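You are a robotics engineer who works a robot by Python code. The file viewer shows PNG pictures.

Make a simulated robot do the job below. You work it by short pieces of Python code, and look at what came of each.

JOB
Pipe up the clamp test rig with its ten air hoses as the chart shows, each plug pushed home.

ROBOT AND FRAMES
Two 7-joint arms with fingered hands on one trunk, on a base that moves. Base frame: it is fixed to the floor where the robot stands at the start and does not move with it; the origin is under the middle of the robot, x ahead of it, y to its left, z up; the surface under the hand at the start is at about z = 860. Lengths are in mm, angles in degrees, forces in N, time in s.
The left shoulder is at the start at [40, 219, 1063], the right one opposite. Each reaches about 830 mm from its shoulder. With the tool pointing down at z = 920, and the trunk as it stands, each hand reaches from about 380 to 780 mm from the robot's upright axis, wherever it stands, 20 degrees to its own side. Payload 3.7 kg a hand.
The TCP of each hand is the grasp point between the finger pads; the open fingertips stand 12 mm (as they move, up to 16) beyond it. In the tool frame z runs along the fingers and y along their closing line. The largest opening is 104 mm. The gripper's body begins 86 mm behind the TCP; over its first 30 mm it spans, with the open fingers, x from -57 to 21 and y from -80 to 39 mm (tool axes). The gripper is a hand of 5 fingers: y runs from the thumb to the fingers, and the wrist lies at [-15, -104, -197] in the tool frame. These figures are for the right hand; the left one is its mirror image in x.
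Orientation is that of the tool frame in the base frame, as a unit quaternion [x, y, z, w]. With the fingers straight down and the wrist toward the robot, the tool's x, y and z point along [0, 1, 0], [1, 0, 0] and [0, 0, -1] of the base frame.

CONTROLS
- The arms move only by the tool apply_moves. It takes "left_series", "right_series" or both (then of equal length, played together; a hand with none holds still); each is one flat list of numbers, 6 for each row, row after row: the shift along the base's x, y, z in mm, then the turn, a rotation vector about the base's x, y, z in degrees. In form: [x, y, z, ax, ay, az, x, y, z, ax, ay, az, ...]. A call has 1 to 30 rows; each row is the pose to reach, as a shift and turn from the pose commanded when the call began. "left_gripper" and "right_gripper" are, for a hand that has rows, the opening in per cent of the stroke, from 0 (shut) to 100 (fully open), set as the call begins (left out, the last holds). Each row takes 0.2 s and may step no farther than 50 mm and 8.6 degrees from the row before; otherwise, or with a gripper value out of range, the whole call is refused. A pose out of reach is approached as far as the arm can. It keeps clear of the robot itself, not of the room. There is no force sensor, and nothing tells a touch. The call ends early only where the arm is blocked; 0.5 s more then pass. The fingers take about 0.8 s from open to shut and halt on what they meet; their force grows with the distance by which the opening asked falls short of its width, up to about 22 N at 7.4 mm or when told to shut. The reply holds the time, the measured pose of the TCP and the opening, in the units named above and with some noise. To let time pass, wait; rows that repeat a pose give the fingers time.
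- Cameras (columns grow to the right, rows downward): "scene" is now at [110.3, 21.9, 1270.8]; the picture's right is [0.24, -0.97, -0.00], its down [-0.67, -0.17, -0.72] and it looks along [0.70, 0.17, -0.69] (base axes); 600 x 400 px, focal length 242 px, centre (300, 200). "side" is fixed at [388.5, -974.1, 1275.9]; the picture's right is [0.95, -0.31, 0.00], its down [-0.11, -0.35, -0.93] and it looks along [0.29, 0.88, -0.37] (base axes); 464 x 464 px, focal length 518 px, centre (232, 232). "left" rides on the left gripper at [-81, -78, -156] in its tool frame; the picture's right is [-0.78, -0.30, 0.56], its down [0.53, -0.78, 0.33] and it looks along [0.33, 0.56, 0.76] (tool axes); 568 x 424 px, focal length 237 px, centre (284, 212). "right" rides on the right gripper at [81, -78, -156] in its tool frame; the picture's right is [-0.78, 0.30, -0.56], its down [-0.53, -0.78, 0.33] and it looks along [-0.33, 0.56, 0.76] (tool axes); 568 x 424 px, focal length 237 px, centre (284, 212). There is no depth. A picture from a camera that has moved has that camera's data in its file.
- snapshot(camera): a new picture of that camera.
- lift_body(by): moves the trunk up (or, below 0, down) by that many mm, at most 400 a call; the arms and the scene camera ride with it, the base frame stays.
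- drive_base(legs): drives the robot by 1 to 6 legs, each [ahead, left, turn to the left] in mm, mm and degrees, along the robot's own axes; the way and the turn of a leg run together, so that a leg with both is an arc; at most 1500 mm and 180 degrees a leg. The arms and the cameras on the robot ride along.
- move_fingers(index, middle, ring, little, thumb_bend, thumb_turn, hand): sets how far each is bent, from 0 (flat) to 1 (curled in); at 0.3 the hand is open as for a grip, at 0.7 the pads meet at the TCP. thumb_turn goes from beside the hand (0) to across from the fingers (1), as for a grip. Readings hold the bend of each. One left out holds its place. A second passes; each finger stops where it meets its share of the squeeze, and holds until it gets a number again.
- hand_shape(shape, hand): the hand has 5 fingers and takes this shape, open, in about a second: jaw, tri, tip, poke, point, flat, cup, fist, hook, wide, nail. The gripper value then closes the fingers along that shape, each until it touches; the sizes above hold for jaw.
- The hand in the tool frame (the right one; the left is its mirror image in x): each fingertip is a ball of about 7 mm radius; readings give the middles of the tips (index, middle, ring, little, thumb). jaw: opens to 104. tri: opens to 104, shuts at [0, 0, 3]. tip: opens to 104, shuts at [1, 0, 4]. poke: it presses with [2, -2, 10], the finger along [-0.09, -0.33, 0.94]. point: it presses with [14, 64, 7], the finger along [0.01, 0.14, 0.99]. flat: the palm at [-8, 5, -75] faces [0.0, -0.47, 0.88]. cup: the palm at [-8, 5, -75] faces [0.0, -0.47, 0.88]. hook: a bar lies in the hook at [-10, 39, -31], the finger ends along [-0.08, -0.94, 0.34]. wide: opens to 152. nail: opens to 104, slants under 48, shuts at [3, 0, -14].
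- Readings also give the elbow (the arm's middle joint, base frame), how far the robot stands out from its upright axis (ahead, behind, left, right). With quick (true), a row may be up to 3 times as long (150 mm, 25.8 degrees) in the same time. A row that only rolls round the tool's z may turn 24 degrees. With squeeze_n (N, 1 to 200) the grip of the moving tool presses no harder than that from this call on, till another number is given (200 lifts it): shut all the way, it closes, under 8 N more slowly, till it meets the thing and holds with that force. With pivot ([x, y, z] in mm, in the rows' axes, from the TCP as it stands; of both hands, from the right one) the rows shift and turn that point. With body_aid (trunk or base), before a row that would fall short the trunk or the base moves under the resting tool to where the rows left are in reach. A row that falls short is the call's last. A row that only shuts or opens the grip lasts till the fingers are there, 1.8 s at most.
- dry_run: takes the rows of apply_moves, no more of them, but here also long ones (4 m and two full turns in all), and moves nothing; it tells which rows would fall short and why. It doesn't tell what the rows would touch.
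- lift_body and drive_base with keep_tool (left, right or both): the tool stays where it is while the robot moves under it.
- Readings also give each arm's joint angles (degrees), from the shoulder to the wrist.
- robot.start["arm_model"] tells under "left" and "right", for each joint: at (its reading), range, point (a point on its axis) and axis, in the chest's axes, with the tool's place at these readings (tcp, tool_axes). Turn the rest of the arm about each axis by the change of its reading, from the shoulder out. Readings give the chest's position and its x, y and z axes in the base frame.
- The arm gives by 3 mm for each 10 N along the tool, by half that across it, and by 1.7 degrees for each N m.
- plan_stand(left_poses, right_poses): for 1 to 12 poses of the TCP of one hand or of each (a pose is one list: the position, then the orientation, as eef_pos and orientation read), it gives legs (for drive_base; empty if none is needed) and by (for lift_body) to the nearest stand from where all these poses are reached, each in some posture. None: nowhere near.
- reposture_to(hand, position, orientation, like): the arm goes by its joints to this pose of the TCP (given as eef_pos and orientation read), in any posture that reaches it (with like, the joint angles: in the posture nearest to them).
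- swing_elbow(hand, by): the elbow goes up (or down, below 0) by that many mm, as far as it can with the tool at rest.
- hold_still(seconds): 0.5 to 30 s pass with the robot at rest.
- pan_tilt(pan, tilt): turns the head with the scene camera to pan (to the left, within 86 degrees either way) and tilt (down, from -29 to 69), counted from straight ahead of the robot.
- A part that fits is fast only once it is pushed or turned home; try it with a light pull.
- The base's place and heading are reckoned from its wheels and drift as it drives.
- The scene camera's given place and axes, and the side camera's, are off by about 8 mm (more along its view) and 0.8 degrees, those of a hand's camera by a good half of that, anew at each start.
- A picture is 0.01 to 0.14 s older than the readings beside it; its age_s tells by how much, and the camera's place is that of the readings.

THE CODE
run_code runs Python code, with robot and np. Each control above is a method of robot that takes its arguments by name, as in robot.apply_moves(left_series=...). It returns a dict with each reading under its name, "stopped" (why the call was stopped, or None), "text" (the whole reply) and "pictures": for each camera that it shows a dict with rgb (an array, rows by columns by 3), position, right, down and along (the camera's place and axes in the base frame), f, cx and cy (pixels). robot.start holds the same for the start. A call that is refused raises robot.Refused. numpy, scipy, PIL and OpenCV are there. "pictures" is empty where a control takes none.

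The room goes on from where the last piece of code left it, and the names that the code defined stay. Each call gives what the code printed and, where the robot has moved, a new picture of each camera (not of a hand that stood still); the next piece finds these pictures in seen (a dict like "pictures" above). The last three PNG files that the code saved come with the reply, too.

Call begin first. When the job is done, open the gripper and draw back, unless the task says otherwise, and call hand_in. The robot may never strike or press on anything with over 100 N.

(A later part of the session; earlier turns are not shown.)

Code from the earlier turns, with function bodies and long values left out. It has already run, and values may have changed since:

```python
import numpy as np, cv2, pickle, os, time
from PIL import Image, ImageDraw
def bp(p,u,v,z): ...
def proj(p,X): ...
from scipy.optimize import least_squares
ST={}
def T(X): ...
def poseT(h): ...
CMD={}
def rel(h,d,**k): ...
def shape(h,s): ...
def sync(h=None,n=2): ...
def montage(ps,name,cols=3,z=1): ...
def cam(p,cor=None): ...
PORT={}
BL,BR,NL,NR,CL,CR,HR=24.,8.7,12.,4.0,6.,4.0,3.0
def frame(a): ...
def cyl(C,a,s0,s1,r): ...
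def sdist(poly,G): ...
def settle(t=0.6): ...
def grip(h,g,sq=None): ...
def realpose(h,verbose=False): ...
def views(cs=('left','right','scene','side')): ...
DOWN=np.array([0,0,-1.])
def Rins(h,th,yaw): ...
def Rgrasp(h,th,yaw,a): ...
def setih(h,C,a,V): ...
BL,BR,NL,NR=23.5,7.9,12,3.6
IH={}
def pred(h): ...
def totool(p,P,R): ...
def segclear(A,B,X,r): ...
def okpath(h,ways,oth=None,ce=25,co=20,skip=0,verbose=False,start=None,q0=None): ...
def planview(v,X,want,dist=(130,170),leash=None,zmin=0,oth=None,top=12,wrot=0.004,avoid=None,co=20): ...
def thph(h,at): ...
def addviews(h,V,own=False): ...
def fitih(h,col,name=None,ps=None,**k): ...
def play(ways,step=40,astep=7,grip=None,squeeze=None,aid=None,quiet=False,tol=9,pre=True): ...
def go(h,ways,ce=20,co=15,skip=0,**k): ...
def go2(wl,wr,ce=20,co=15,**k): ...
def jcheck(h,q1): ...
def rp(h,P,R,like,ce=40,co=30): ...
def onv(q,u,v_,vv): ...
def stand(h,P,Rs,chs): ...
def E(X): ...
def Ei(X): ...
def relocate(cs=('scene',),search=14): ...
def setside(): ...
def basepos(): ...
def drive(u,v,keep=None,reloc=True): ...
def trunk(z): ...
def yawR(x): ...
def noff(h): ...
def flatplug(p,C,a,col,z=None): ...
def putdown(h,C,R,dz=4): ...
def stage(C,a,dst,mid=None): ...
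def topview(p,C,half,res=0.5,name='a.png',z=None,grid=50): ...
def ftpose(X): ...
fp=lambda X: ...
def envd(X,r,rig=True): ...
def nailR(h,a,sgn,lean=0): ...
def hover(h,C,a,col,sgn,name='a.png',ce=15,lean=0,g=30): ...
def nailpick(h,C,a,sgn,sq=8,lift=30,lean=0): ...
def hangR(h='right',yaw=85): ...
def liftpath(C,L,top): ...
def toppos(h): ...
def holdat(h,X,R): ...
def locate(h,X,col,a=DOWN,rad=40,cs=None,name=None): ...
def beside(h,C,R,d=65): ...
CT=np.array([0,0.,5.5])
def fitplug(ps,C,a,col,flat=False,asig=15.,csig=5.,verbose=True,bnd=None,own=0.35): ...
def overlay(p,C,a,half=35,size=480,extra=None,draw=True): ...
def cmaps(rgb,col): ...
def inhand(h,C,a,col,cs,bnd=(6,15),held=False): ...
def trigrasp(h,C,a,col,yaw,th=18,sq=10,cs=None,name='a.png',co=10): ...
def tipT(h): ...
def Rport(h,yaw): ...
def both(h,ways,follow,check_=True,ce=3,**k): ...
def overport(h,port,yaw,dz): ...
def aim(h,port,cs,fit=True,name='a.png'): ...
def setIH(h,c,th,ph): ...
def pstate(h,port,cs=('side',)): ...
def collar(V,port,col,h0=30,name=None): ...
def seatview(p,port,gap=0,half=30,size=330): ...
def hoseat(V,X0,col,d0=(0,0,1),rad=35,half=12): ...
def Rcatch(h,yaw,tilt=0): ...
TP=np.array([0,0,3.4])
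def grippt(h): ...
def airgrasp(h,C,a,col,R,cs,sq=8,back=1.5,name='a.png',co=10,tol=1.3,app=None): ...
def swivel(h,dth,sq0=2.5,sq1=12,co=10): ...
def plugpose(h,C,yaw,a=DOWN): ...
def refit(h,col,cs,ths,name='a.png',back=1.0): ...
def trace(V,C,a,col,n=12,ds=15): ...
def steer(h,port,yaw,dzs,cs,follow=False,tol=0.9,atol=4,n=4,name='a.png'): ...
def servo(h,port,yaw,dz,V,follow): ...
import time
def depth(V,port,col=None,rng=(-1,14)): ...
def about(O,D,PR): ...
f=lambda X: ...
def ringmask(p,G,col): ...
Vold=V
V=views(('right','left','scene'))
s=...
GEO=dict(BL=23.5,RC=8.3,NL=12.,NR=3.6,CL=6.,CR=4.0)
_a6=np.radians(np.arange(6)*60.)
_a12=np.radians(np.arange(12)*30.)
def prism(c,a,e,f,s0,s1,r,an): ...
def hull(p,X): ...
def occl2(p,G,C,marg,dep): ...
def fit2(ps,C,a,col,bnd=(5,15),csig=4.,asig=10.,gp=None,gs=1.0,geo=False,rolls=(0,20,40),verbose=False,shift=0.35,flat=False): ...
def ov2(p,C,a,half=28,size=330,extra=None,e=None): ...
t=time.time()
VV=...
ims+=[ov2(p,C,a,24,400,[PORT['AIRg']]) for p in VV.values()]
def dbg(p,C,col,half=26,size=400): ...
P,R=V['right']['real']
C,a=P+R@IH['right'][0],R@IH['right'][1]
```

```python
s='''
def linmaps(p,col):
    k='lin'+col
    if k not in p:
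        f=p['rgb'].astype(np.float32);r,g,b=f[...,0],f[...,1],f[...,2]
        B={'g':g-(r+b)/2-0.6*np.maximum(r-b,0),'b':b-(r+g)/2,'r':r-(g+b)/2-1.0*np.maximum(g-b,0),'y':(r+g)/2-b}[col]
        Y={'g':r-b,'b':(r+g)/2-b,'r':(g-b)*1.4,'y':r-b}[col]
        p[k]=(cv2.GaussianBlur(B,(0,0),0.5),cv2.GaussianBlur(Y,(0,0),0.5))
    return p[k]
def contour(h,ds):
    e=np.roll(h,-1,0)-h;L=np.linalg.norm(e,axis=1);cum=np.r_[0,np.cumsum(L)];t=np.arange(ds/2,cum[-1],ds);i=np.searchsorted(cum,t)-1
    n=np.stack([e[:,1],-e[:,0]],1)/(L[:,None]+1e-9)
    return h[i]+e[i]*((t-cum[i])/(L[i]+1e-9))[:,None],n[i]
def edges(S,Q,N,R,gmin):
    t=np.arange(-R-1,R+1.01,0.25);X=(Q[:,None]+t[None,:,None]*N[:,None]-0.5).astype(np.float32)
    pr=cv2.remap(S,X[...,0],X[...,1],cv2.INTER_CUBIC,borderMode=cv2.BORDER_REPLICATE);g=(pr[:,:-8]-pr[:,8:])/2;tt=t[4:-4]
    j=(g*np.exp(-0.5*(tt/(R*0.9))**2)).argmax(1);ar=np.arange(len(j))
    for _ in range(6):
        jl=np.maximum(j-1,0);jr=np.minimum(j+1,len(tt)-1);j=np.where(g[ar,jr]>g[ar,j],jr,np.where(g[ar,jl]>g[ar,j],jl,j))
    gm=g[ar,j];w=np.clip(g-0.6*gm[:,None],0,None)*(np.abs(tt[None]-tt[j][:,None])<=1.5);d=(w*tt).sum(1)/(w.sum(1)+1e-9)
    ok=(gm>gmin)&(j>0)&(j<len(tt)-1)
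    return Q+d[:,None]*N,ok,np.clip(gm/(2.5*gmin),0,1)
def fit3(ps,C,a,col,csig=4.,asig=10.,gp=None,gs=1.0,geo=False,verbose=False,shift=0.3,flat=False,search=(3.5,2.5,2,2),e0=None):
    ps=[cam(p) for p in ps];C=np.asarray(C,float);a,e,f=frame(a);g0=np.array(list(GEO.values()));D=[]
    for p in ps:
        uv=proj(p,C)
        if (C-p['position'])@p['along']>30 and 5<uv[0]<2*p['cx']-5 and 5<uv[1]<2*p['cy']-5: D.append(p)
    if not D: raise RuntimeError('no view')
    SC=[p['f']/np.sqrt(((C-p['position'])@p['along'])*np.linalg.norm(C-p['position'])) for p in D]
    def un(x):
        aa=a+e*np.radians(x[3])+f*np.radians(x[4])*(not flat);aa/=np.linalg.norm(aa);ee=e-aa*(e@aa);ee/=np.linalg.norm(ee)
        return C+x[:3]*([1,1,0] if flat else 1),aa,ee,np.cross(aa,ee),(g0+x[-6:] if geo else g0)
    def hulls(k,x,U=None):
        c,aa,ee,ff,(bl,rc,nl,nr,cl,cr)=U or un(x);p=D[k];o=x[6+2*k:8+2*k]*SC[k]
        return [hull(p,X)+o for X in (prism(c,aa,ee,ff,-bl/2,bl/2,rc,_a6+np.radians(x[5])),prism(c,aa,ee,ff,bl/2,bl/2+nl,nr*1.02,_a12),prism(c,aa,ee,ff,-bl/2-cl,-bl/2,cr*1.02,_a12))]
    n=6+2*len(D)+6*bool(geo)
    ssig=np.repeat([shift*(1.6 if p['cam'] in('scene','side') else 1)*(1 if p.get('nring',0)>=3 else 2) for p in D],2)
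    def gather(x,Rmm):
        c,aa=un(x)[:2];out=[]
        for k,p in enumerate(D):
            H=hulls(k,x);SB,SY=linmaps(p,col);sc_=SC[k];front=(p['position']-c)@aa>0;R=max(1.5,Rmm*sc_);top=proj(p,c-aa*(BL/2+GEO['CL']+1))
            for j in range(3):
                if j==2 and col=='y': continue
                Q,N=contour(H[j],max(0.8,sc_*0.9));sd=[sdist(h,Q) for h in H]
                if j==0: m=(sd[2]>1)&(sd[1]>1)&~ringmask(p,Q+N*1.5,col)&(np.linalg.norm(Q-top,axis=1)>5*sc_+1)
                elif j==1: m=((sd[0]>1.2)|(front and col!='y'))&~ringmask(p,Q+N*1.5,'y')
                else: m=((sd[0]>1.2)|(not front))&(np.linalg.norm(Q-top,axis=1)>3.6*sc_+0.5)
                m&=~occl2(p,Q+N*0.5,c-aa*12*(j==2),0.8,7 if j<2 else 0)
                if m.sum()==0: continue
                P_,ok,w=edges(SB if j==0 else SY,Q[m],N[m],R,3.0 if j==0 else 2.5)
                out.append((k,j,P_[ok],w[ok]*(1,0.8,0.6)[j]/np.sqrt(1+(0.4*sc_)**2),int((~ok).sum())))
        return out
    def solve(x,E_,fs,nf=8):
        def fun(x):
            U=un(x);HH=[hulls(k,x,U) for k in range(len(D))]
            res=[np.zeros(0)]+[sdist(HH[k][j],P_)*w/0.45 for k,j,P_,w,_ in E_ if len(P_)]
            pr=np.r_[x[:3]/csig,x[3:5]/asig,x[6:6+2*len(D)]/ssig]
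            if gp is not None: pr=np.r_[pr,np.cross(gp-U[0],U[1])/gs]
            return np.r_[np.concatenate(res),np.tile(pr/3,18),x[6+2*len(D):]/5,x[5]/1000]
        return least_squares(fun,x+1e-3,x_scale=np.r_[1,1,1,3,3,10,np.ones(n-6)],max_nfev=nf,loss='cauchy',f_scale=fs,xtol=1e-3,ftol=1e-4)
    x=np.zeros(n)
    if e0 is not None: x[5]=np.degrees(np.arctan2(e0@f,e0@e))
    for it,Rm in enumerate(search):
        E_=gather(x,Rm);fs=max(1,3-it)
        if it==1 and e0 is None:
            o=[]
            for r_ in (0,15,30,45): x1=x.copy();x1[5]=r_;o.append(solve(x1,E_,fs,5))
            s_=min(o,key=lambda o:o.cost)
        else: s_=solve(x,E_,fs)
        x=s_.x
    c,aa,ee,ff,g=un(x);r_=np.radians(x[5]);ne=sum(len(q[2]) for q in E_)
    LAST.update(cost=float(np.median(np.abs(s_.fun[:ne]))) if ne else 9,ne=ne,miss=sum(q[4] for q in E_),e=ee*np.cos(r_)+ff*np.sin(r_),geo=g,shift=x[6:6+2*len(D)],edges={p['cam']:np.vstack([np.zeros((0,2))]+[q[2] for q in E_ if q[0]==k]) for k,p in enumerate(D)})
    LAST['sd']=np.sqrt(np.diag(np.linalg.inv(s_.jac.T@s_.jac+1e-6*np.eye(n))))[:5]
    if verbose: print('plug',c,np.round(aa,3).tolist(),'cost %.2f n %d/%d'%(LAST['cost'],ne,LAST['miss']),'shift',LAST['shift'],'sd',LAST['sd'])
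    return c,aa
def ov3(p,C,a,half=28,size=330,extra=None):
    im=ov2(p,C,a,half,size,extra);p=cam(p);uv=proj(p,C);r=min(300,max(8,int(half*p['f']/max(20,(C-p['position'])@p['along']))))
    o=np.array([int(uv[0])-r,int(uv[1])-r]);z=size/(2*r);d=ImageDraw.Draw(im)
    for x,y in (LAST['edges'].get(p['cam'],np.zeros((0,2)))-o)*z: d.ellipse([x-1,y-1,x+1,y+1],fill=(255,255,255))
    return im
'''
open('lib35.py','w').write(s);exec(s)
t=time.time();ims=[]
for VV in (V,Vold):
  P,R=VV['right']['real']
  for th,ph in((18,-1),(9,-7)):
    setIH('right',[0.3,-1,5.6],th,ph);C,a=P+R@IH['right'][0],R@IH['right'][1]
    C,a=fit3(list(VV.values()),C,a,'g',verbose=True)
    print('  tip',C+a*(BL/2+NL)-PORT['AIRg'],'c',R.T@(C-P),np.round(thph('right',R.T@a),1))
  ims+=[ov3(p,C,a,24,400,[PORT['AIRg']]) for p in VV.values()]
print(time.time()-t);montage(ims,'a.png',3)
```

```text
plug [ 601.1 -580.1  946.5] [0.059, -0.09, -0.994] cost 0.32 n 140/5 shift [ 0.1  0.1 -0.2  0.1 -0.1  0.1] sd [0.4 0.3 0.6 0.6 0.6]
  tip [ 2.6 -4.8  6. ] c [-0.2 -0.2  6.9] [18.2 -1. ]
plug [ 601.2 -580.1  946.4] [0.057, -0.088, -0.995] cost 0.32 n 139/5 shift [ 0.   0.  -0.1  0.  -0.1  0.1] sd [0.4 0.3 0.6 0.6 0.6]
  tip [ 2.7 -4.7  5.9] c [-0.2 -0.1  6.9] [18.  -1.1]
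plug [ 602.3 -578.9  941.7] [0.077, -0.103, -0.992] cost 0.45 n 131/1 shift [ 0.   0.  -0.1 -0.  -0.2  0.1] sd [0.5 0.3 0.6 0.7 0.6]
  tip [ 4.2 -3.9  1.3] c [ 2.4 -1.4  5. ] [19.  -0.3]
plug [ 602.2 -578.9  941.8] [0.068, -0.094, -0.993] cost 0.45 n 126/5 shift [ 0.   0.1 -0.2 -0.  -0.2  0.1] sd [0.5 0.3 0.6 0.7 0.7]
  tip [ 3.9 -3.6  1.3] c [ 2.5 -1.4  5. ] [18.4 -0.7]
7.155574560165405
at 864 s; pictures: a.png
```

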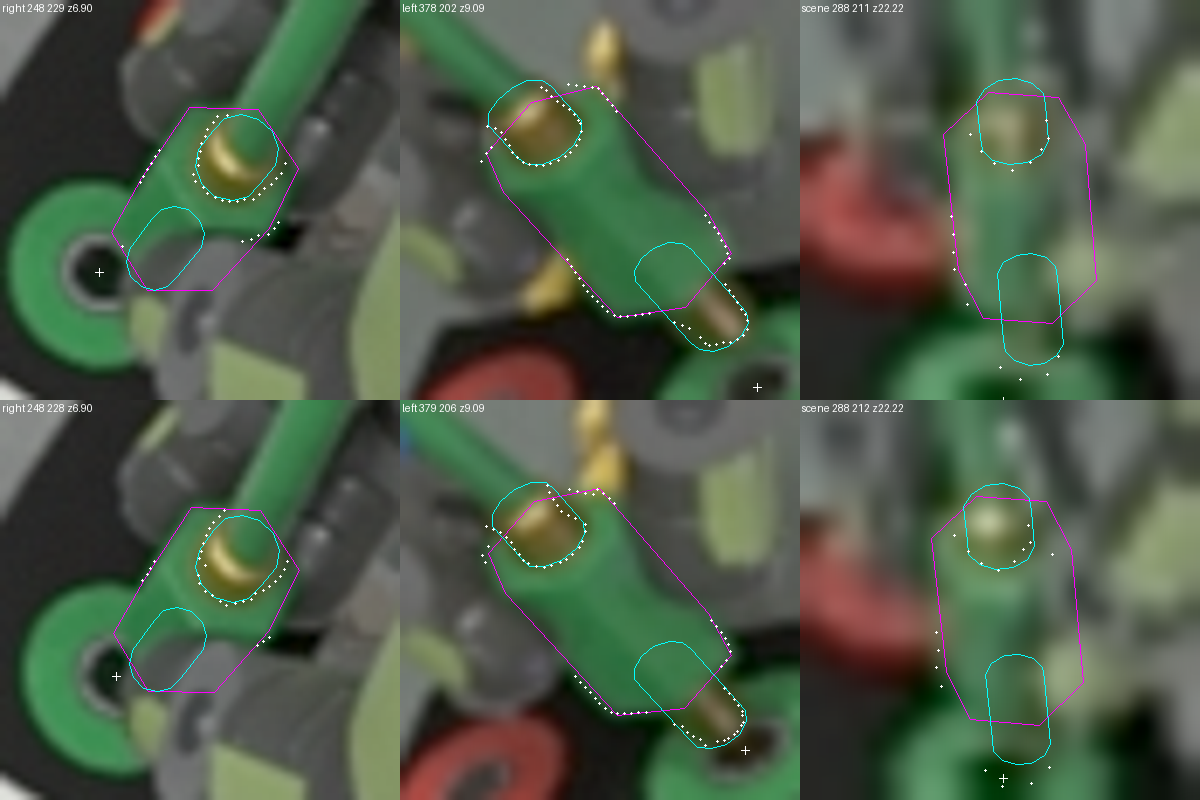

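```python
s='''
def inhand(h,C,a,col,cs,bnd=None,held=False,V=None,coarse=False):
    V=V or views(cs);P,R=V[h]['real'];gp=P+R@grippt(h) if held else None
    if coarse: C,a=fitplug(list(V.values()),C,a,col,verbose=False,bnd=(8,6))
    C,a=fit3(list(V.values()),C,a,col,gp=gp,gs=2.0,asig=6.)
    c=R.T@(C-P);at=R.T@a;IH[h]=(c,at);t=np.array(ST[h+'_fingertips'])
    print(h,'c',c,'th %.1f ph %.1f'%thph(h,at),'open',ST[h+'_opening'],'tips y',t[[0,1,4],1],'rings',[V[k]['nring'] for k in V],'fit %.2f n%d'%(LAST['cost'],LAST['ne']),'sd',LAST['sd'][3:])
    return C,a,V
def trigrasp(h,C,a,col,yaw,th=18,sq=10,cs=None,name='a.png',co=10):
    cs=cs or (h,'scene','side');sg=1 if h=='left' else -1
    R=Rgrasp(h,th,yaw,a);sync(h,1)
    go(h,[(C-R@CT+R@[sg*30,0,-5],R),(C-R@CT,R)],step=12,co=co,ce=8);settle(0.8)
    for it in range(4):
        C,a,V=inhand(h,C,a,col,cs,coarse=it==0);e=IH[h][0]-CT
        if abs(e[0])<1.4 and abs(e[2])<1.6 and abs(e[1])<3: break
        if it==3: print('not centred');break
        rel(h,R@e*0.85,step=8);settle(0.8)
    ims=[ov3(p,C,a,30,260) for p in V.values()]
    grip(h,0,sq);settle(0.8)
    C,a,V=inhand(h,C,a,col,cs,held=True)
    montage(ims+[ov3(p,C,a,30,260) for p in V.values()],name,len(ims))
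    return C,a
def measure(h,port,cs):
    V=views(cs);P,R=V[h]['real'];C,a=P+R@IH[h][0],R@IH[h][1]
    C,a=fit3(list(V.values()),C,a,port[-1],gp=P+R@grippt(h),gs=2.0,csig=3,asig=5.,search=(3,2,2));IH[h]=(R.T@(C-P),R.T@a)
    e=C+a*(BL/2+NL)-PORT[port];tl=np.degrees(np.arccos(-a[2]))
    print('tip-port',e,'tilt %.1f'%tl,'c',IH[h][0],'th %.0f ph %.0f'%thph(h,IH[h][1]),'fit %.2f n%d'%(LAST['cost'],LAST['ne']),'lag',poseT(h)[0]-CMD[h][0],[V[k]['nring'] for k in V])
    return e,tl,V,[ov3(p,C,a,28,260,[PORT[port]]) for p in V.values()]
def steer(h,port,yaw,dzs,cs,follow=False,tol=1.0,atol=3,n=4,name='a.png'):
    ims=[];e,tl,V,im=measure(h,port,cs)
    for dz in dzs:
      for it in range(n):
        if tl>2 and (it<2 or tl>atol+2): w=servo(h,port,yaw,dz,V,follow)
        else: w=(CMD[h][0]-(e-[0,0,dz])*(1 if it==0 else 0.75),CMD[h][1])
        both(h,[w],follow,check_=False,step=15,astep=5);settle(0.6)
        e,tl,V,im=measure(h,port,cs)
        if np.linalg.norm(e[:2])<(tol if dz==dzs[-1] else 3) and tl<atol+(0 if dz==dzs[-1] else 3): break
      ims+=im
    if name: montage(ims[-2*len(cs):],name,len(cs))
    return e,V
def sink(h,port,cs,follow=False,name='b.png'):
    """from just above the bore down to the detent"""
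    P,R,_=realpose(h);z0=(P+R@tipT(h)-PORT[port])[2];l0=np.mean([settle(0.5) and poseT(h)[0]-CMD[h][0] for _ in range(2)],0)[2]
    tot=0
    for d in (z0+3.5,3,2,1.5):
        both(h,[(CMD[h][0]-[0,0,d],CMD[h][1])],follow,check_=False,step=3);settle(0.6);tot+=d
        P,R,_=realpose(h);e=P+R@tipT(h)-PORT[port];lag=e[2]-(z0-tot)
        print(' cmd %.1f'%(z0-tot),'tip',e,'lag %.1f'%lag)
        if lag>2.6: break
    e,tl,V,im=measure(h,port,cs)
    if name: montage(im,name,4)
    return e
'''
open('lib36.py','w').write(s);exec(s)
setIH('right',[-0.2,-0.2,6.9],18,-1)
e,V=steer('right','AIRg',10,[3],('right','left','scene'))
```

```text
tip-port [ 2.6 -4.7  5.9] tilt 6.0 c [-0.2 -0.1  7. ] th 18 ph -1 fit 0.32 n143 lag [-0.6 -2.1  1.3] [7, 2, 14]
tip-port [-1.  1.  3.] tilt 1.5 c [ 1.  -0.4  8.3] th 18 ph -3 fit 0.48 n147 lag [-0.7 -1.2  1.4] [7, 1, 14]
tip-port [-1.3 -0.2  2.8] tilt 1.8 c [ 0.2 -0.7  7.9] th 18 ph -3 fit 0.49 n143 lag [-2.5 -1.7  0.1] [7, 1, 14]
tip-port [-0.7  0.3  2.3] tilt 1.7 c [ 1.  -0.7  7.1] th 18 ph -3 fit 0.44 n142 lag [-3.1 -1.4 -0.5] [7, 1, 14]
at 869 s; pictures: scene, right, side, a.png
```

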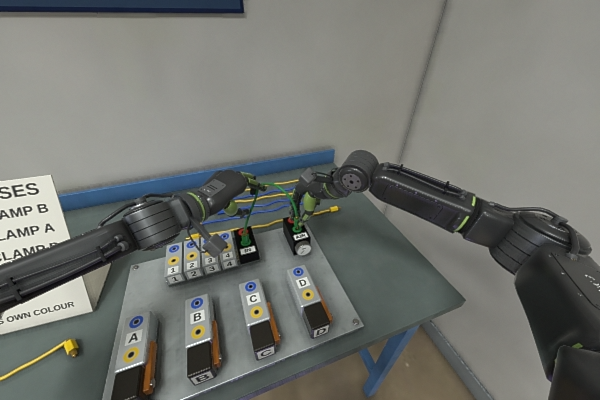

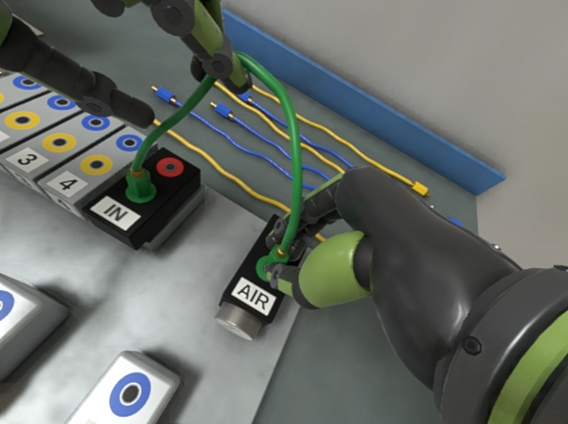

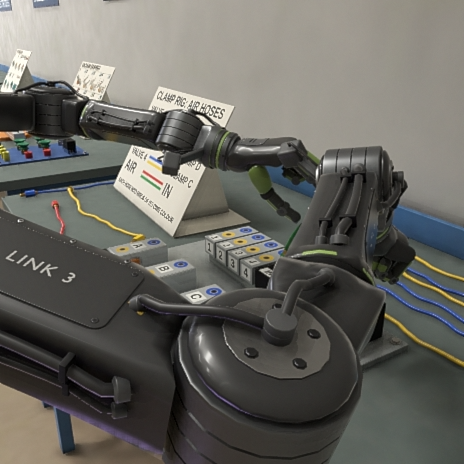

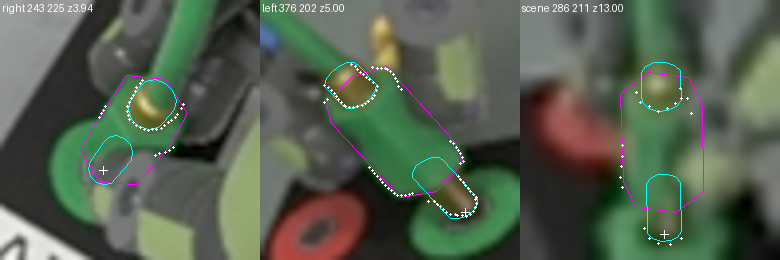

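```python
e=sink('right','AIRg',('right','left','scene'))
```

```text
cmd -3.5 tip [ 0.5  0.6 -2.9] lag 0.6
 cmd -6.5 tip [ 1.3  1.5 -1.7] lag 4.8
tip-port [ 1.4 -0.1 -2.4] tilt 1.2 c [-0.4 -1.3  7.3] th 19 ph -2 fit 0.45 n121 lag [-0.5 -0.6  3.7] [9, 1, 13]
at 872 s; pictures: scene, right, side, b.png
```

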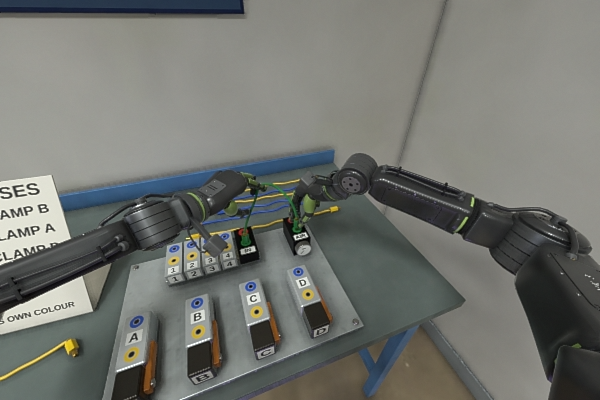

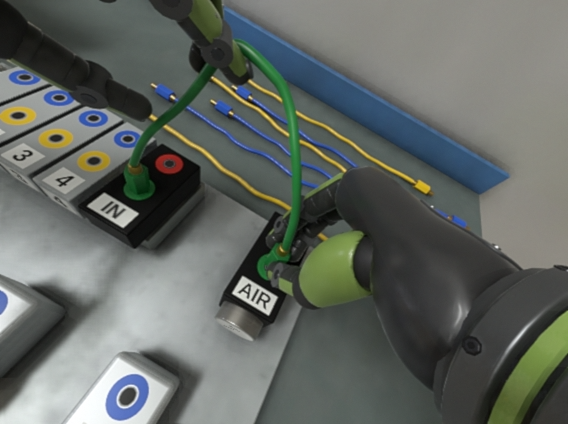

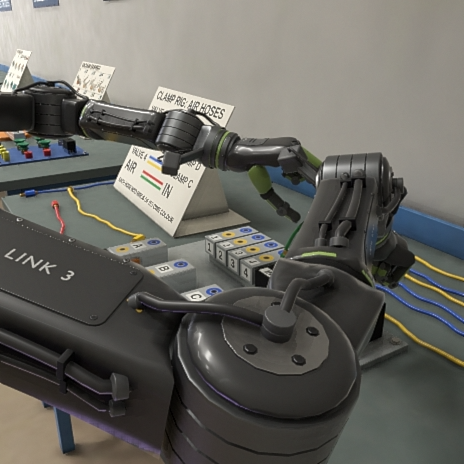

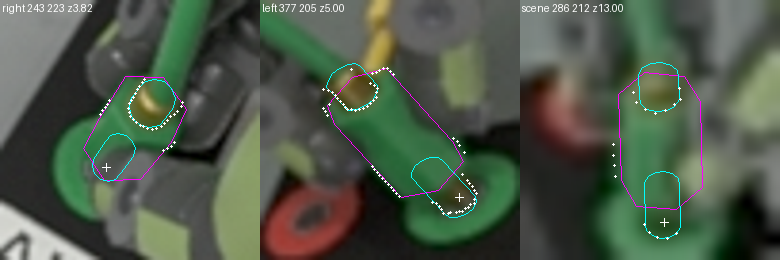

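```python
cs=('right','left','scene');ims=[]
for d in ([-1.8,0,0.5],[0,0,-2]):
    rel('right',d,step=3);settle(0.8)
    e,tl,V,im=measure('right','AIRg',cs);ims+=im
montage(ims,'a.png',3)
```

```text
tip-port [ 0.2  0.4 -2.5] tilt 1.6 c [ 0.9 -1.9  5.8] th 19 ph -2 fit 0.31 n111 lag [ 0.7 -0.4  3. ] [8, 1, 13]
tip-port [ 0.1  0.3 -2.9] tilt 1.9 c [ 1.6 -1.1  5.6] th 19 ph -3 fit 0.32 n107 lag [ 0.3 -1.2  3.5] [8, 1, 13]
at 875 s; pictures: scene, side, a.png
```

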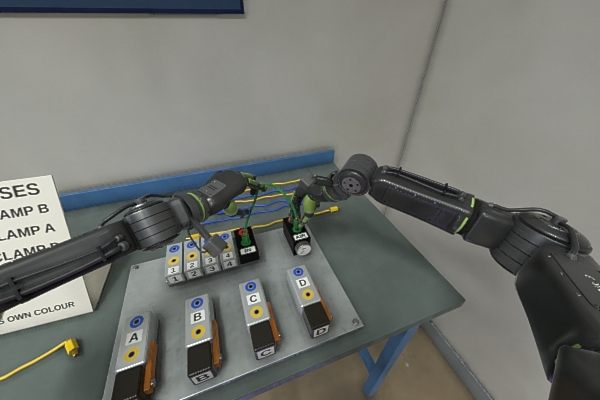

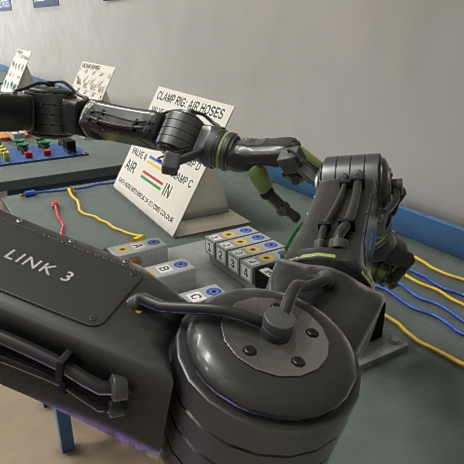

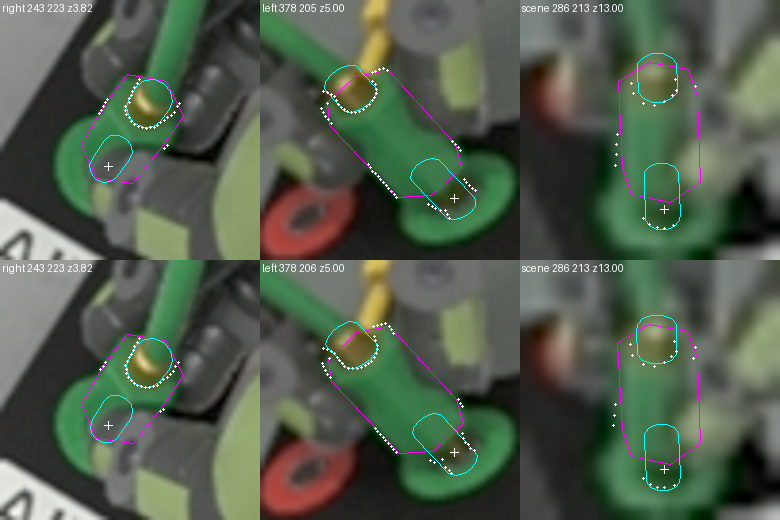

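```python
ims=[]
grip('right',0,15)
for d in ([0,0,-1.5],[0,0,-1.5]):
    rel('right',d,step=3);settle(0.6)
    e,tl,V,im=measure('right','AIRg',cs);ims+=im;print(ST['right_fingertips'],ST['right_opening'])
    if e[2]<-5.5: break
montage(ims,'a.png',3)
```

```text
tip-port [ 3.3 -2.8 -3.8] tilt 6.1 c [ 0.7 -0.3  5.7] th 23 ph 1 fit 0.39 n105 lag [-0.2 -1.9  3.8] [9, 1, 13]
[[9.2, 9.9, 5.0], [-8.4, 8.5, 3.8], [-24.8, -3.5, -66.0], [-36.7, -6.0, -71.2], [-0.2, -12.2, 2.7]] 4.4
tip-port [ 3.7 -2.6 -4. ] tilt 6.8 c [-1.3 -1.1  4.8] th 24 ph 2 fit 0.26 n96 lag [ 0.7 -0.8  4.5] [9, 1, 13]
[[9.2, 9.9, 5.0], [-8.4, 8.5, 3.8], [-24.8, -3.5, -66.0], [-36.7, -6.0, -71.2], [-0.2, -12.2, 2.7]] 4.4
at 877 s; pictures: scene, side, a.png
```

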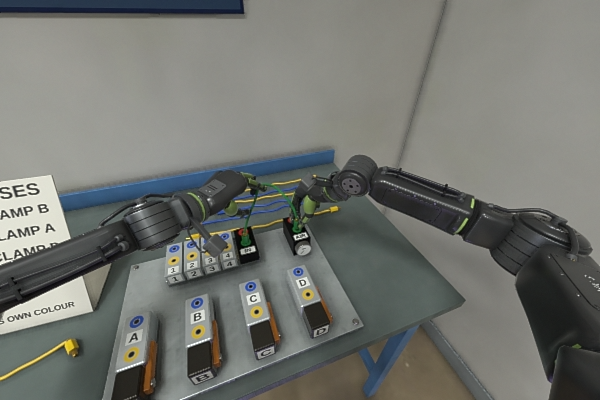

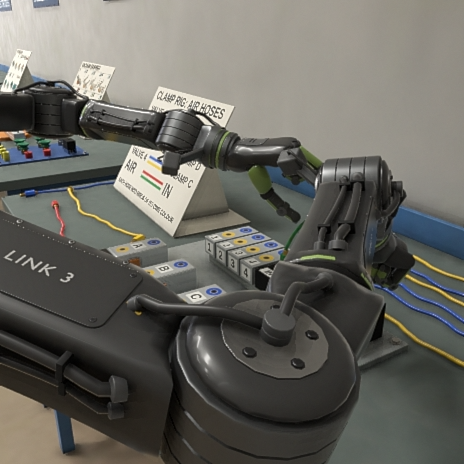

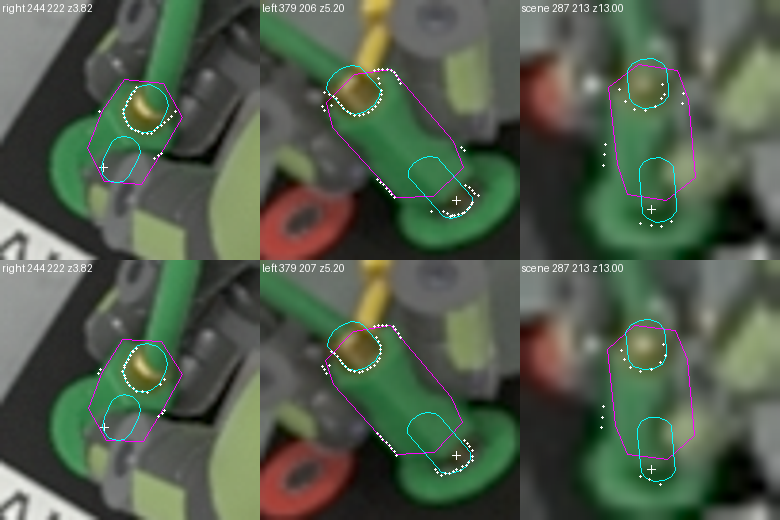

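```python
s=open('lib35.py').read()
s=s.replace("search=(3.5,2.5,2,2),e0=None):","search=(3.5,2.5,2,2),e0=None,port=None):")
s=s.replace("                if j==2 and col=='y': continue","                if (j==2 and col=='y') or (j==1 and port is not None): continue")
s=s.replace("            return np.r_[np.concatenate(res),np.tile(pr/3,18)","            if port is not None: pr=np.r_[pr,np.cross(PORT[port]-[0,0,1]-U[0],U[1])/0.25]\n            return np.r_[np.concatenate(res),np.tile(pr/3,18)")
s+='''
def seated(V,port,gap=6):
    C,a=fit3(list(V.values()),PORT[port]+[0,0,gap+BL/2],DOWN,port[-1],csig=4,asig=3.,port=port,search=(3.5,2.5,2))
    g=np.linalg.norm(C-PORT[port])-BL/2
    print(port,'gap %.1f'%g,'lean',np.round(np.degrees(-a[:2]),1),'fit %.2f n%d'%(LAST['cost'],LAST['ne']),'sd',np.round(LAST['sd'][2],2))
    return g,[ov3(p,C,a,28,260,[PORT[port]]) for p in V.values()]
'''
open('lib35.py','w').write(s);exec(s)
g,ims=seated(V,'AIRg',8)
rel('right',[0,0,3.5],step=4);grip('right',24);settle(0.8)
V=views(cs);g,im=seated(V,'AIRg',8);montage(ims+im,'a.png',3)
```

```text
AIRg gap 8.2 lean [0.7 0.6] fit 0.40 n87 sd 0.66
AIRg gap 7.3 lean [1.3 3. ] fit 0.47 n138 sd 0.64
at 880 s; pictures: scene, right, side, a.png
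```

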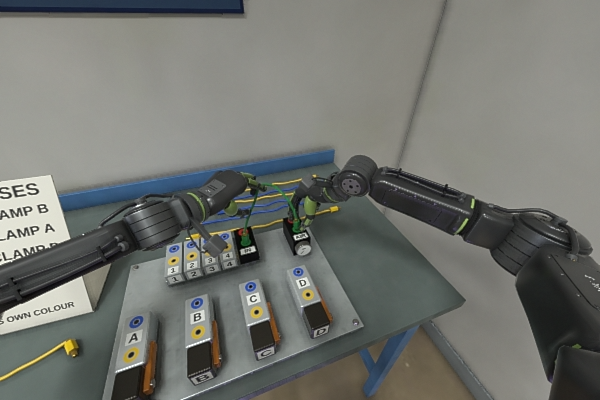

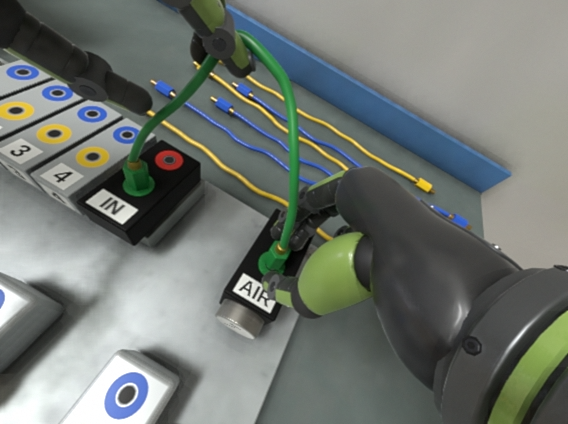

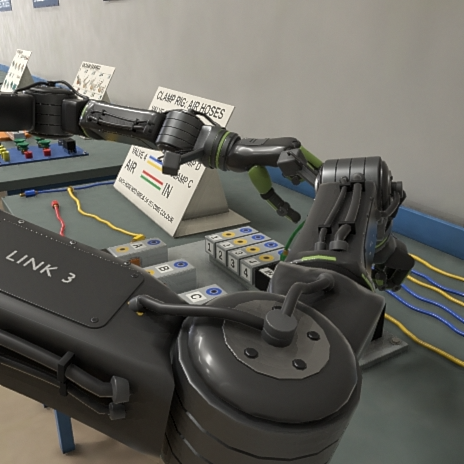

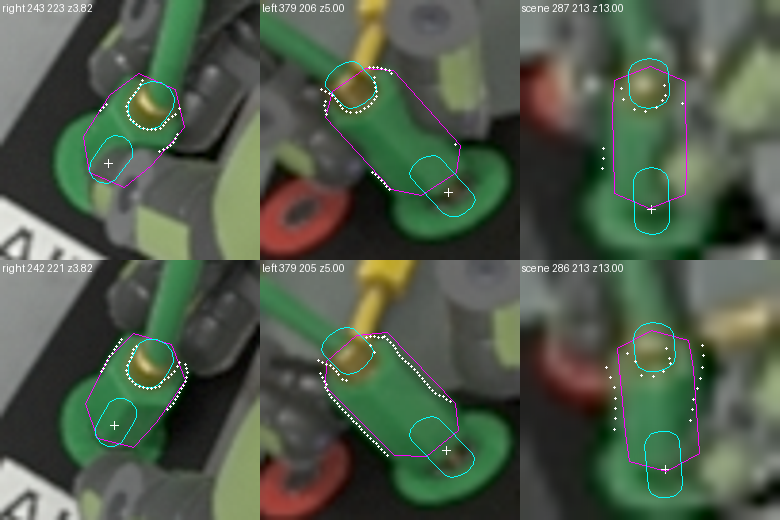

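```python
s='''
def goreal(h,P,R,tol=0.9,n=3,first=True,**k):
    if first: play({h:[(P,R)]},**k);settle(0.6)
    for it in range(n):
        Pr,Rr,q=realpose(h);e=P-Pr
        if np.linalg.norm(e)<tol*1.3 and np.linalg.norm(e[:2])<tol: break
        rel(h,e*(1 if it==0 else 0.7),step=6);settle(0.6)
    return e
def tipsz(h,port):
    P,R,_=realpose(h);t=np.array(ST[h+'_fingertips'])[[0,1,4]];return P+t@R.T-PORT[port],P
def shove(h,port,steps=(6,4,3,3,2,2,2),maxlag=13):
    t0,P0=tipsz(h,port);c0=CMD[h][0].copy();print('start',t0.round(1).tolist());tot=0;last=0
    for d in steps:
        play({h:[(CMD[h][0]-[0,0,d],CMD[h][1])]},step=3,tol=22);settle(0.5);tot+=d
        t,P=tipsz(h,port);lag=tot-(P0-P)[2]
        print(' -%d lag %.1f'%(tot,lag),'hand',P-P0,'tips z',t[:,2],'r',np.linalg.norm(t[:,:2],axis=1))
        use=t[[0,2] if ST[h+'_shape']=='tip' else [0,1,2],2]
        if lag>maxlag or (np.sort(use)[:2].mean()<30.3 and lag>6) or use.min()<26: break
    play({h:[(CMD[h][0]+[0,0,lag+1],CMD[h][1])]},step=5,tol=22)
'''
open('lib37.py','w').write(s);exec(s)
Rp=Rins('right',11,10)
e=goreal('right',PORT['AIRg']+[0,0.5,39.5]-Rp@[0,-1,3.7],Rp,step=10,astep=4);print(e)
grip('right',0,8);settle(0.6)
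print(tipsz('right','AIRg'),ST['right_opening'])
V=views(cs);g,im=seated(V,'AIRg',8);montage(im,'a.png',3)
```

```text
[0.2 0.3 0.8]
(array([[ 4. , 11.4, 39.9],
       [ 2.8, -7.7, 39.2],
       [-7.5,  0.6, 39.8]]), array([ 601.2, -576.7,  960.2])) 0.0
AIRg gap 3.5 lean [0.2 4.5] fit 0.36 n70 sd 0.89
at 890 s; pictures: scene, right, side, a.png
```

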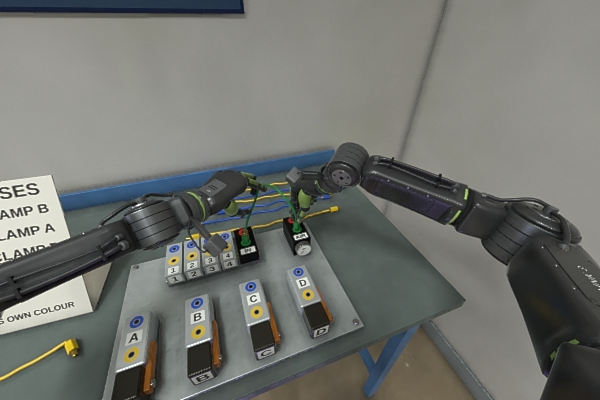

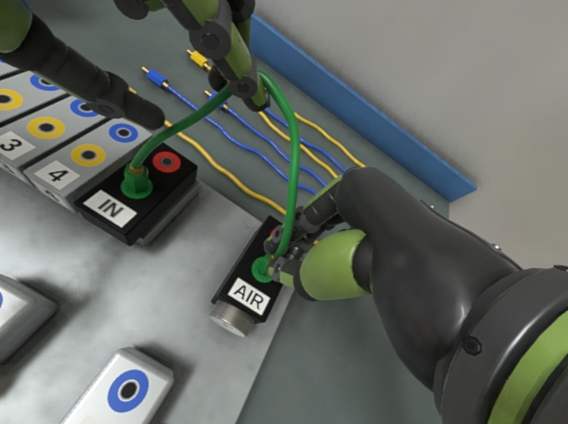

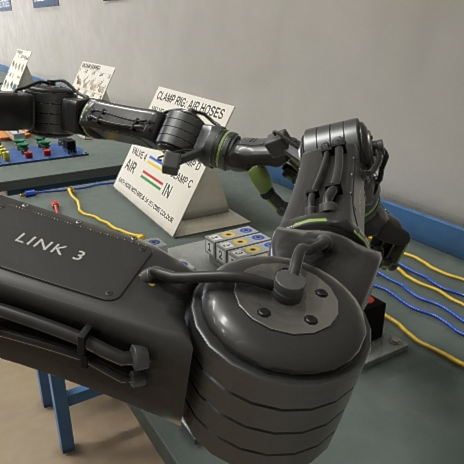

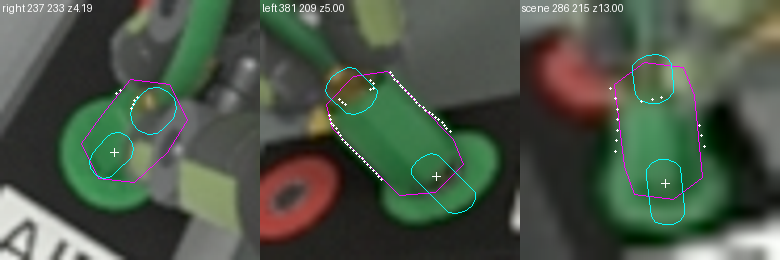

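```python
shove('right','AIRg')
grip('right',26);settle(0.6)
V=views(cs);g,im=seated(V,'AIRg',1);montage(im,'a.png',3)
```

```text
start [[4.0, 11.4, 39.9], [2.8, -7.7, 39.3], [-7.5, 0.6, 39.8]]
 -6 lag 4.9 hand [-0.1  0.6 -1.1] tips z [40.  38.7 38.6] r [14.   7.4  6.8]
 -10 lag 6.5 hand [ 0.9 -1.1 -3.5] tips z [37.9 36.1 36.6] r [12.8  8.4  4.2]
 -13 lag 10.0 hand [ 0.7 -0.4 -3. ] tips z [38.5 36.6 37.1] r [13.4  7.7  4.4]
 -16 lag 12.5 hand [-0.3  0.5 -3.5] tips z [38.  36.5 36.6] r [14.1  6.8  5.4]
 -18 lag 13.5 hand [ 2.   0.6 -4.5] tips z [36.8 35.9 35.6] r [15.2  7.9  3.2]
AIRg gap 5.5 lean [2.  2.6] fit 0.60 n123 sd 0.87
at 899 s; pictures: scene, right, side, a.png
```

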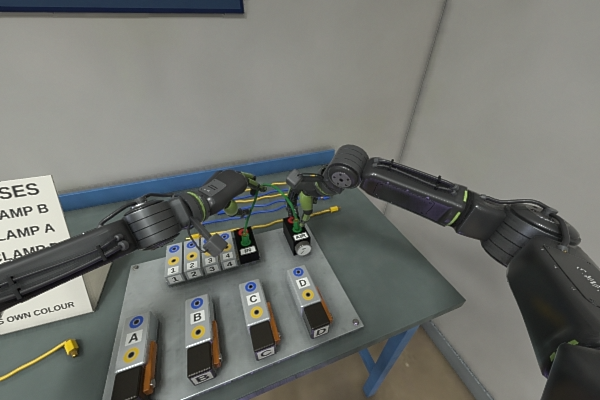

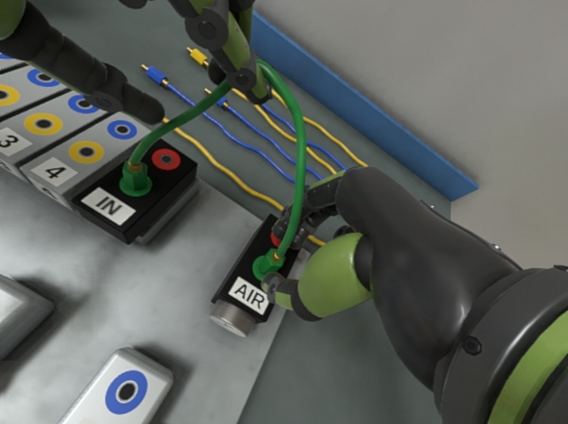

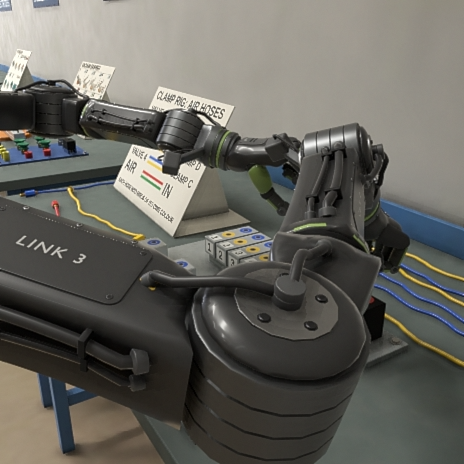

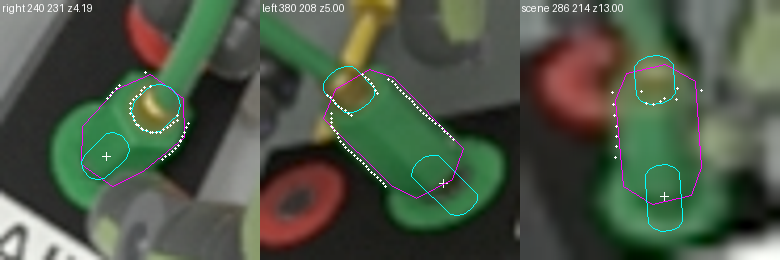

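```python
s=open('lib37.py').read().split('def shove')[0]+'''
def circ(t):
    A=2*(t[1:,:2]-t[0,:2]);b=(t[1:,:2]**2).sum(1)-(t[0,:2]**2).sum();return np.linalg.solve(A,b)
def cen(h,t): return (t[0,:2]+t[2,:2])/2 if ST[h+'_shape']=='tip' else circ(t)
def shove(h,port,steps=(6,4,3,3,2,2,2,2),maxlag=17):
    t,P0=tipsz(h,port);print('start',t.round(1).tolist(),cen(h,t));tot=0
    for d in steps:
        c=np.clip(cen(h,t),-2.5,2.5)*0.7
        play({h:[(CMD[h][0]-[c[0],c[1],d],CMD[h][1])]},step=3,tol=25);settle(0.5);tot+=d
        t,P=tipsz(h,port);lag=tot-(P0-P)[2];use=t[[0,2] if ST[h+'_shape']=='tip' else [0,1,2],2]
        print(' -%d lag %.1f'%(tot,lag),'centre',cen(h,t),'tips z',t[:,2],'r',np.linalg.norm(t[:,:2],axis=1))
        if lag>maxlag or (np.sort(use)[:2].mean()<31 and lag>6) or use.min()<26: break
    play({h:[(CMD[h][0]+[0,0,lag+1],CMD[h][1])]},step=5,tol=25)
    return np.sort(use)[:2].mean()
'''
open('lib37.py','w').write(s);exec(s)
e=goreal('right',PORT['AIRg']+[-2,-1.3,37.5]-Rp@[0,-1,3.7],Rp,step=10,astep=4);print(e)
grip('right',0,8);settle(0.6)
z=shove('right','AIRg')
grip('right',26);settle(0.6)
V=views(cs);g,im=seated(V,'AIRg',max(0,z-30));montage(im,'a.png',3)
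```

```text
[0.8 0.3 0.4]
start [[6.0, 8.8, 37.9], [2.2, -10.4, 35.4], [-9.0, -3.7, 37.9]] [ 0.8 -0.1]
 -6 lag 5.9 centre [ 0.2 -1. ] tips z [36.8 35.1 38.4] r [ 9.1 10.9 10.1]
 -10 lag 7.1 centre [ 2.  -0.1] tips z [34.  33.4 35.5] r [11.  10.3  8.2]
 -13 lag 7.6 centre [2.9 0.4] tips z [31.6 30.8 33. ] r [11.8  9.9  7.3]
 -16 lag 11.7 centre [-0.2  2. ] tips z [33.3 31.9 33.2] r [12.8  9.1 10.9]
 -18 lag 12.8 centre [2.5 0.9] tips z [32.4 31.  32.5] r [12.4  9.6  8.3]
 -20 lag 14.2 centre [ 2.8 -0.2] tips z [31.6 30.  31.8] r [11.7 10.9  8.3]
AIRg gap 5.1 lean [-0.3  3.2] fit 0.61 n143 sd 0.7
at 914 s; pictures: scene, right, side, a.png
```

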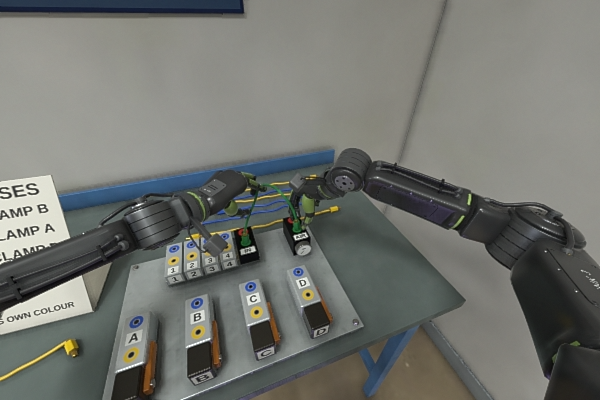

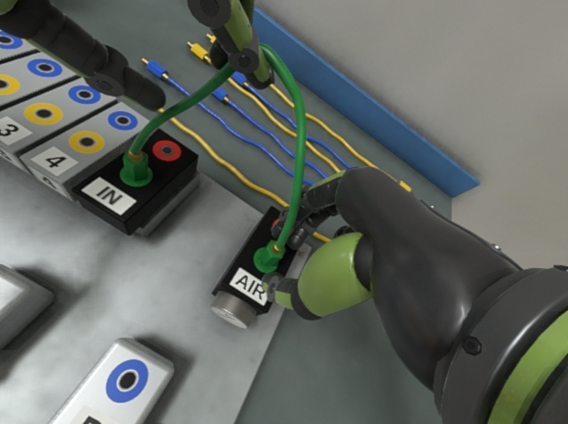

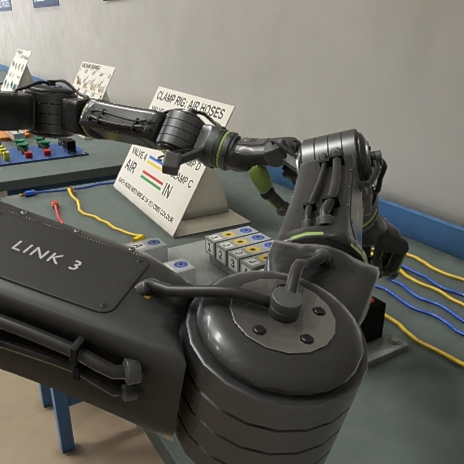

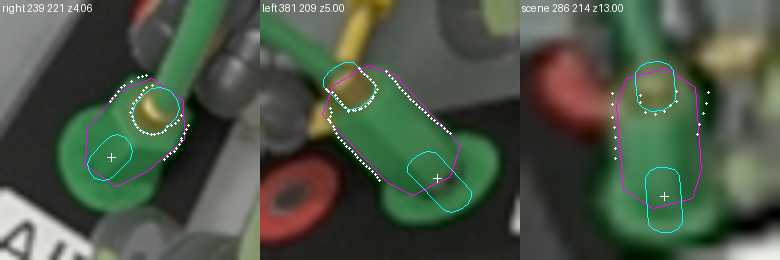

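```python
g2,im2=seated(V,'INg',0)
montage([overlay(V[k],PORT[n]+[0,0,12],None,24,400,[PORT[n]]) for n in('AIRg','INg') for k in('left','right','scene')],'a.png',3);print(ST['right_joint angles'],ST['right_fingertips'])
```

```text
INg gap 2.2 lean [ 0.3 -3. ] fit 0.46 n155 sd 0.43
[69.5, 49.6, -67.1, 98.7, 61.8, -63.3, 43.5] [[9.4, 21.3, 3.7], [-9.2, 20.3, 3.8], [-24.2, -7.1, -54.6], [-36.2, -7.9, -62.1], [-0.2, -21.7, 2.7]]
at 914 s; pictures: a.png
```

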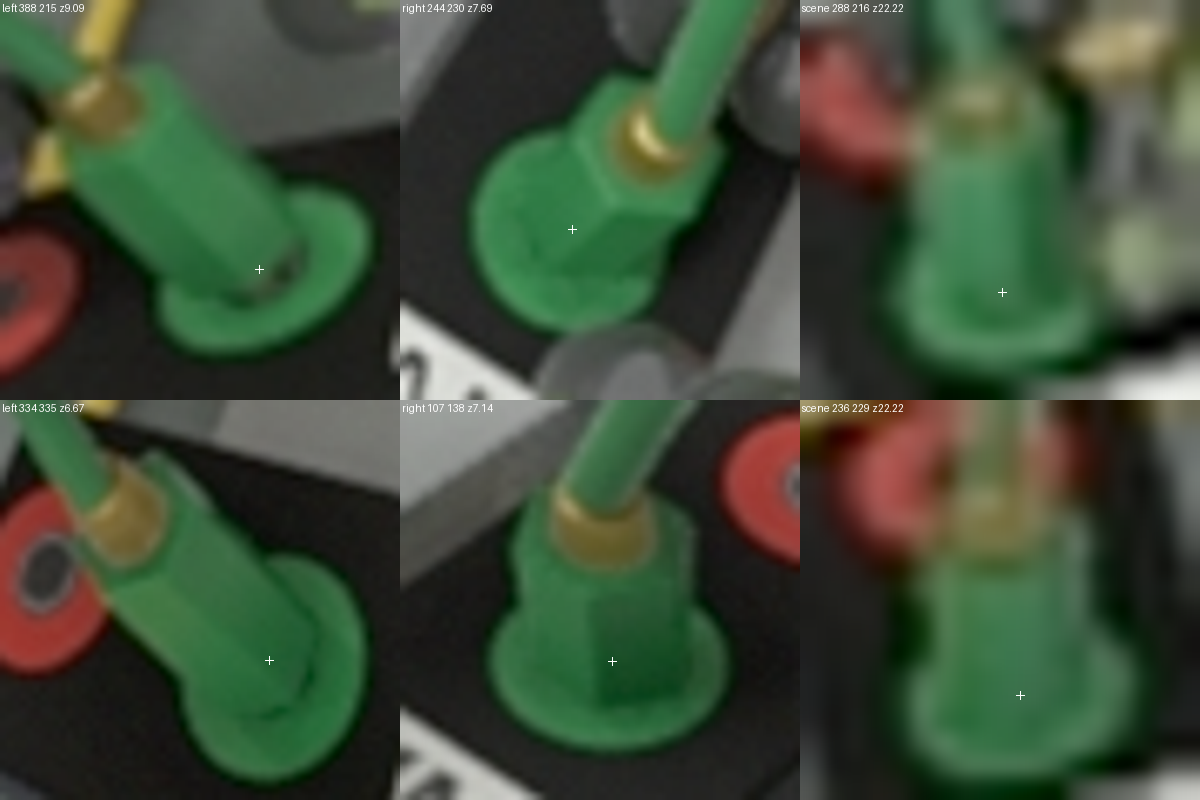

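```python
s='''
def totip(h,port,yaw,th=16,z=36.5,back=45):
    sg=1 if h=='left' else -1;P,R=CMD[h]
    d=R@[sg,0,0];d[2]=0;d/=np.linalg.norm(d)
    play({h:[(P+d*back+[0,0,12],R)]},step=15)
    shape(h,'tip');grip(h,28);Rp=Rins(h,th,yaw);X=PORT[port]+[0,0,z]-Rp@TP
    play({h:[(X+d*back*0.6,Rp),(X,Rp)]},step=12,astep=5);settle(0.6)
    return goreal(h,X,Rp,first=False)
'''
open('lib38.py','w').write(s);exec(s)
print(totip('right','AIRg',10))
grip('right',0,8);settle(0.6)
z=shove('right','AIRg')
grip('right',26);settle(0.6)
V=views(cs);g,im=seated(V,'AIRg',max(0,z-30))
montage(im+[overlay(V[k],PORT['AIRg']+[0,0,12],None,24,260,[PORT['AIRg']]) for k in cs],'a.png',3)
```

```text
[-0.7  0.3 -0.5]
start [[9.3, 2.1, 36.5], [1.9, -25.3, 90.0], [-8.5, -2.1, 37.0]] [ 0.4 -0. ]
 -6 lag 6.3 centre [-1.3  0.1] tips z [37.3 91.9 37.2] r [ 7.7 25.2 10.2]
 -10 lag 8.2 centre [ 1.1 -0.2] tips z [35.2 91.1 36.3] r [10.2 26.4  8.3]
 -13 lag 11.9 centre [1.4 0.5] tips z [35.9 91.7 36.9] r [10.8 25.8  7.7]
 -16 lag 13.7 centre [1.1 0.9] tips z [34.3 90.4 35.7] r [10.6 25.5  8.1]
 -18 lag 14.6 centre [2.1 0.6] tips z [33.3 89.4 34.3] r [10.4 26.1  6. ]
 -20 lag 16.3 centre [2.1 1.4] tips z [32.3 89.  34.8] r [11.1 25.8  6.5]
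 -22 lag 15.6 centre [ 2.6 -0.9] tips z [29.6 86.2 32.1] r [11.2 28.2  6.5]
AIRg gap 1.6 lean [-1.2  2.4] fit 0.56 n130 sd 0.63
at 935 s; pictures: scene, right, side, a.png
```

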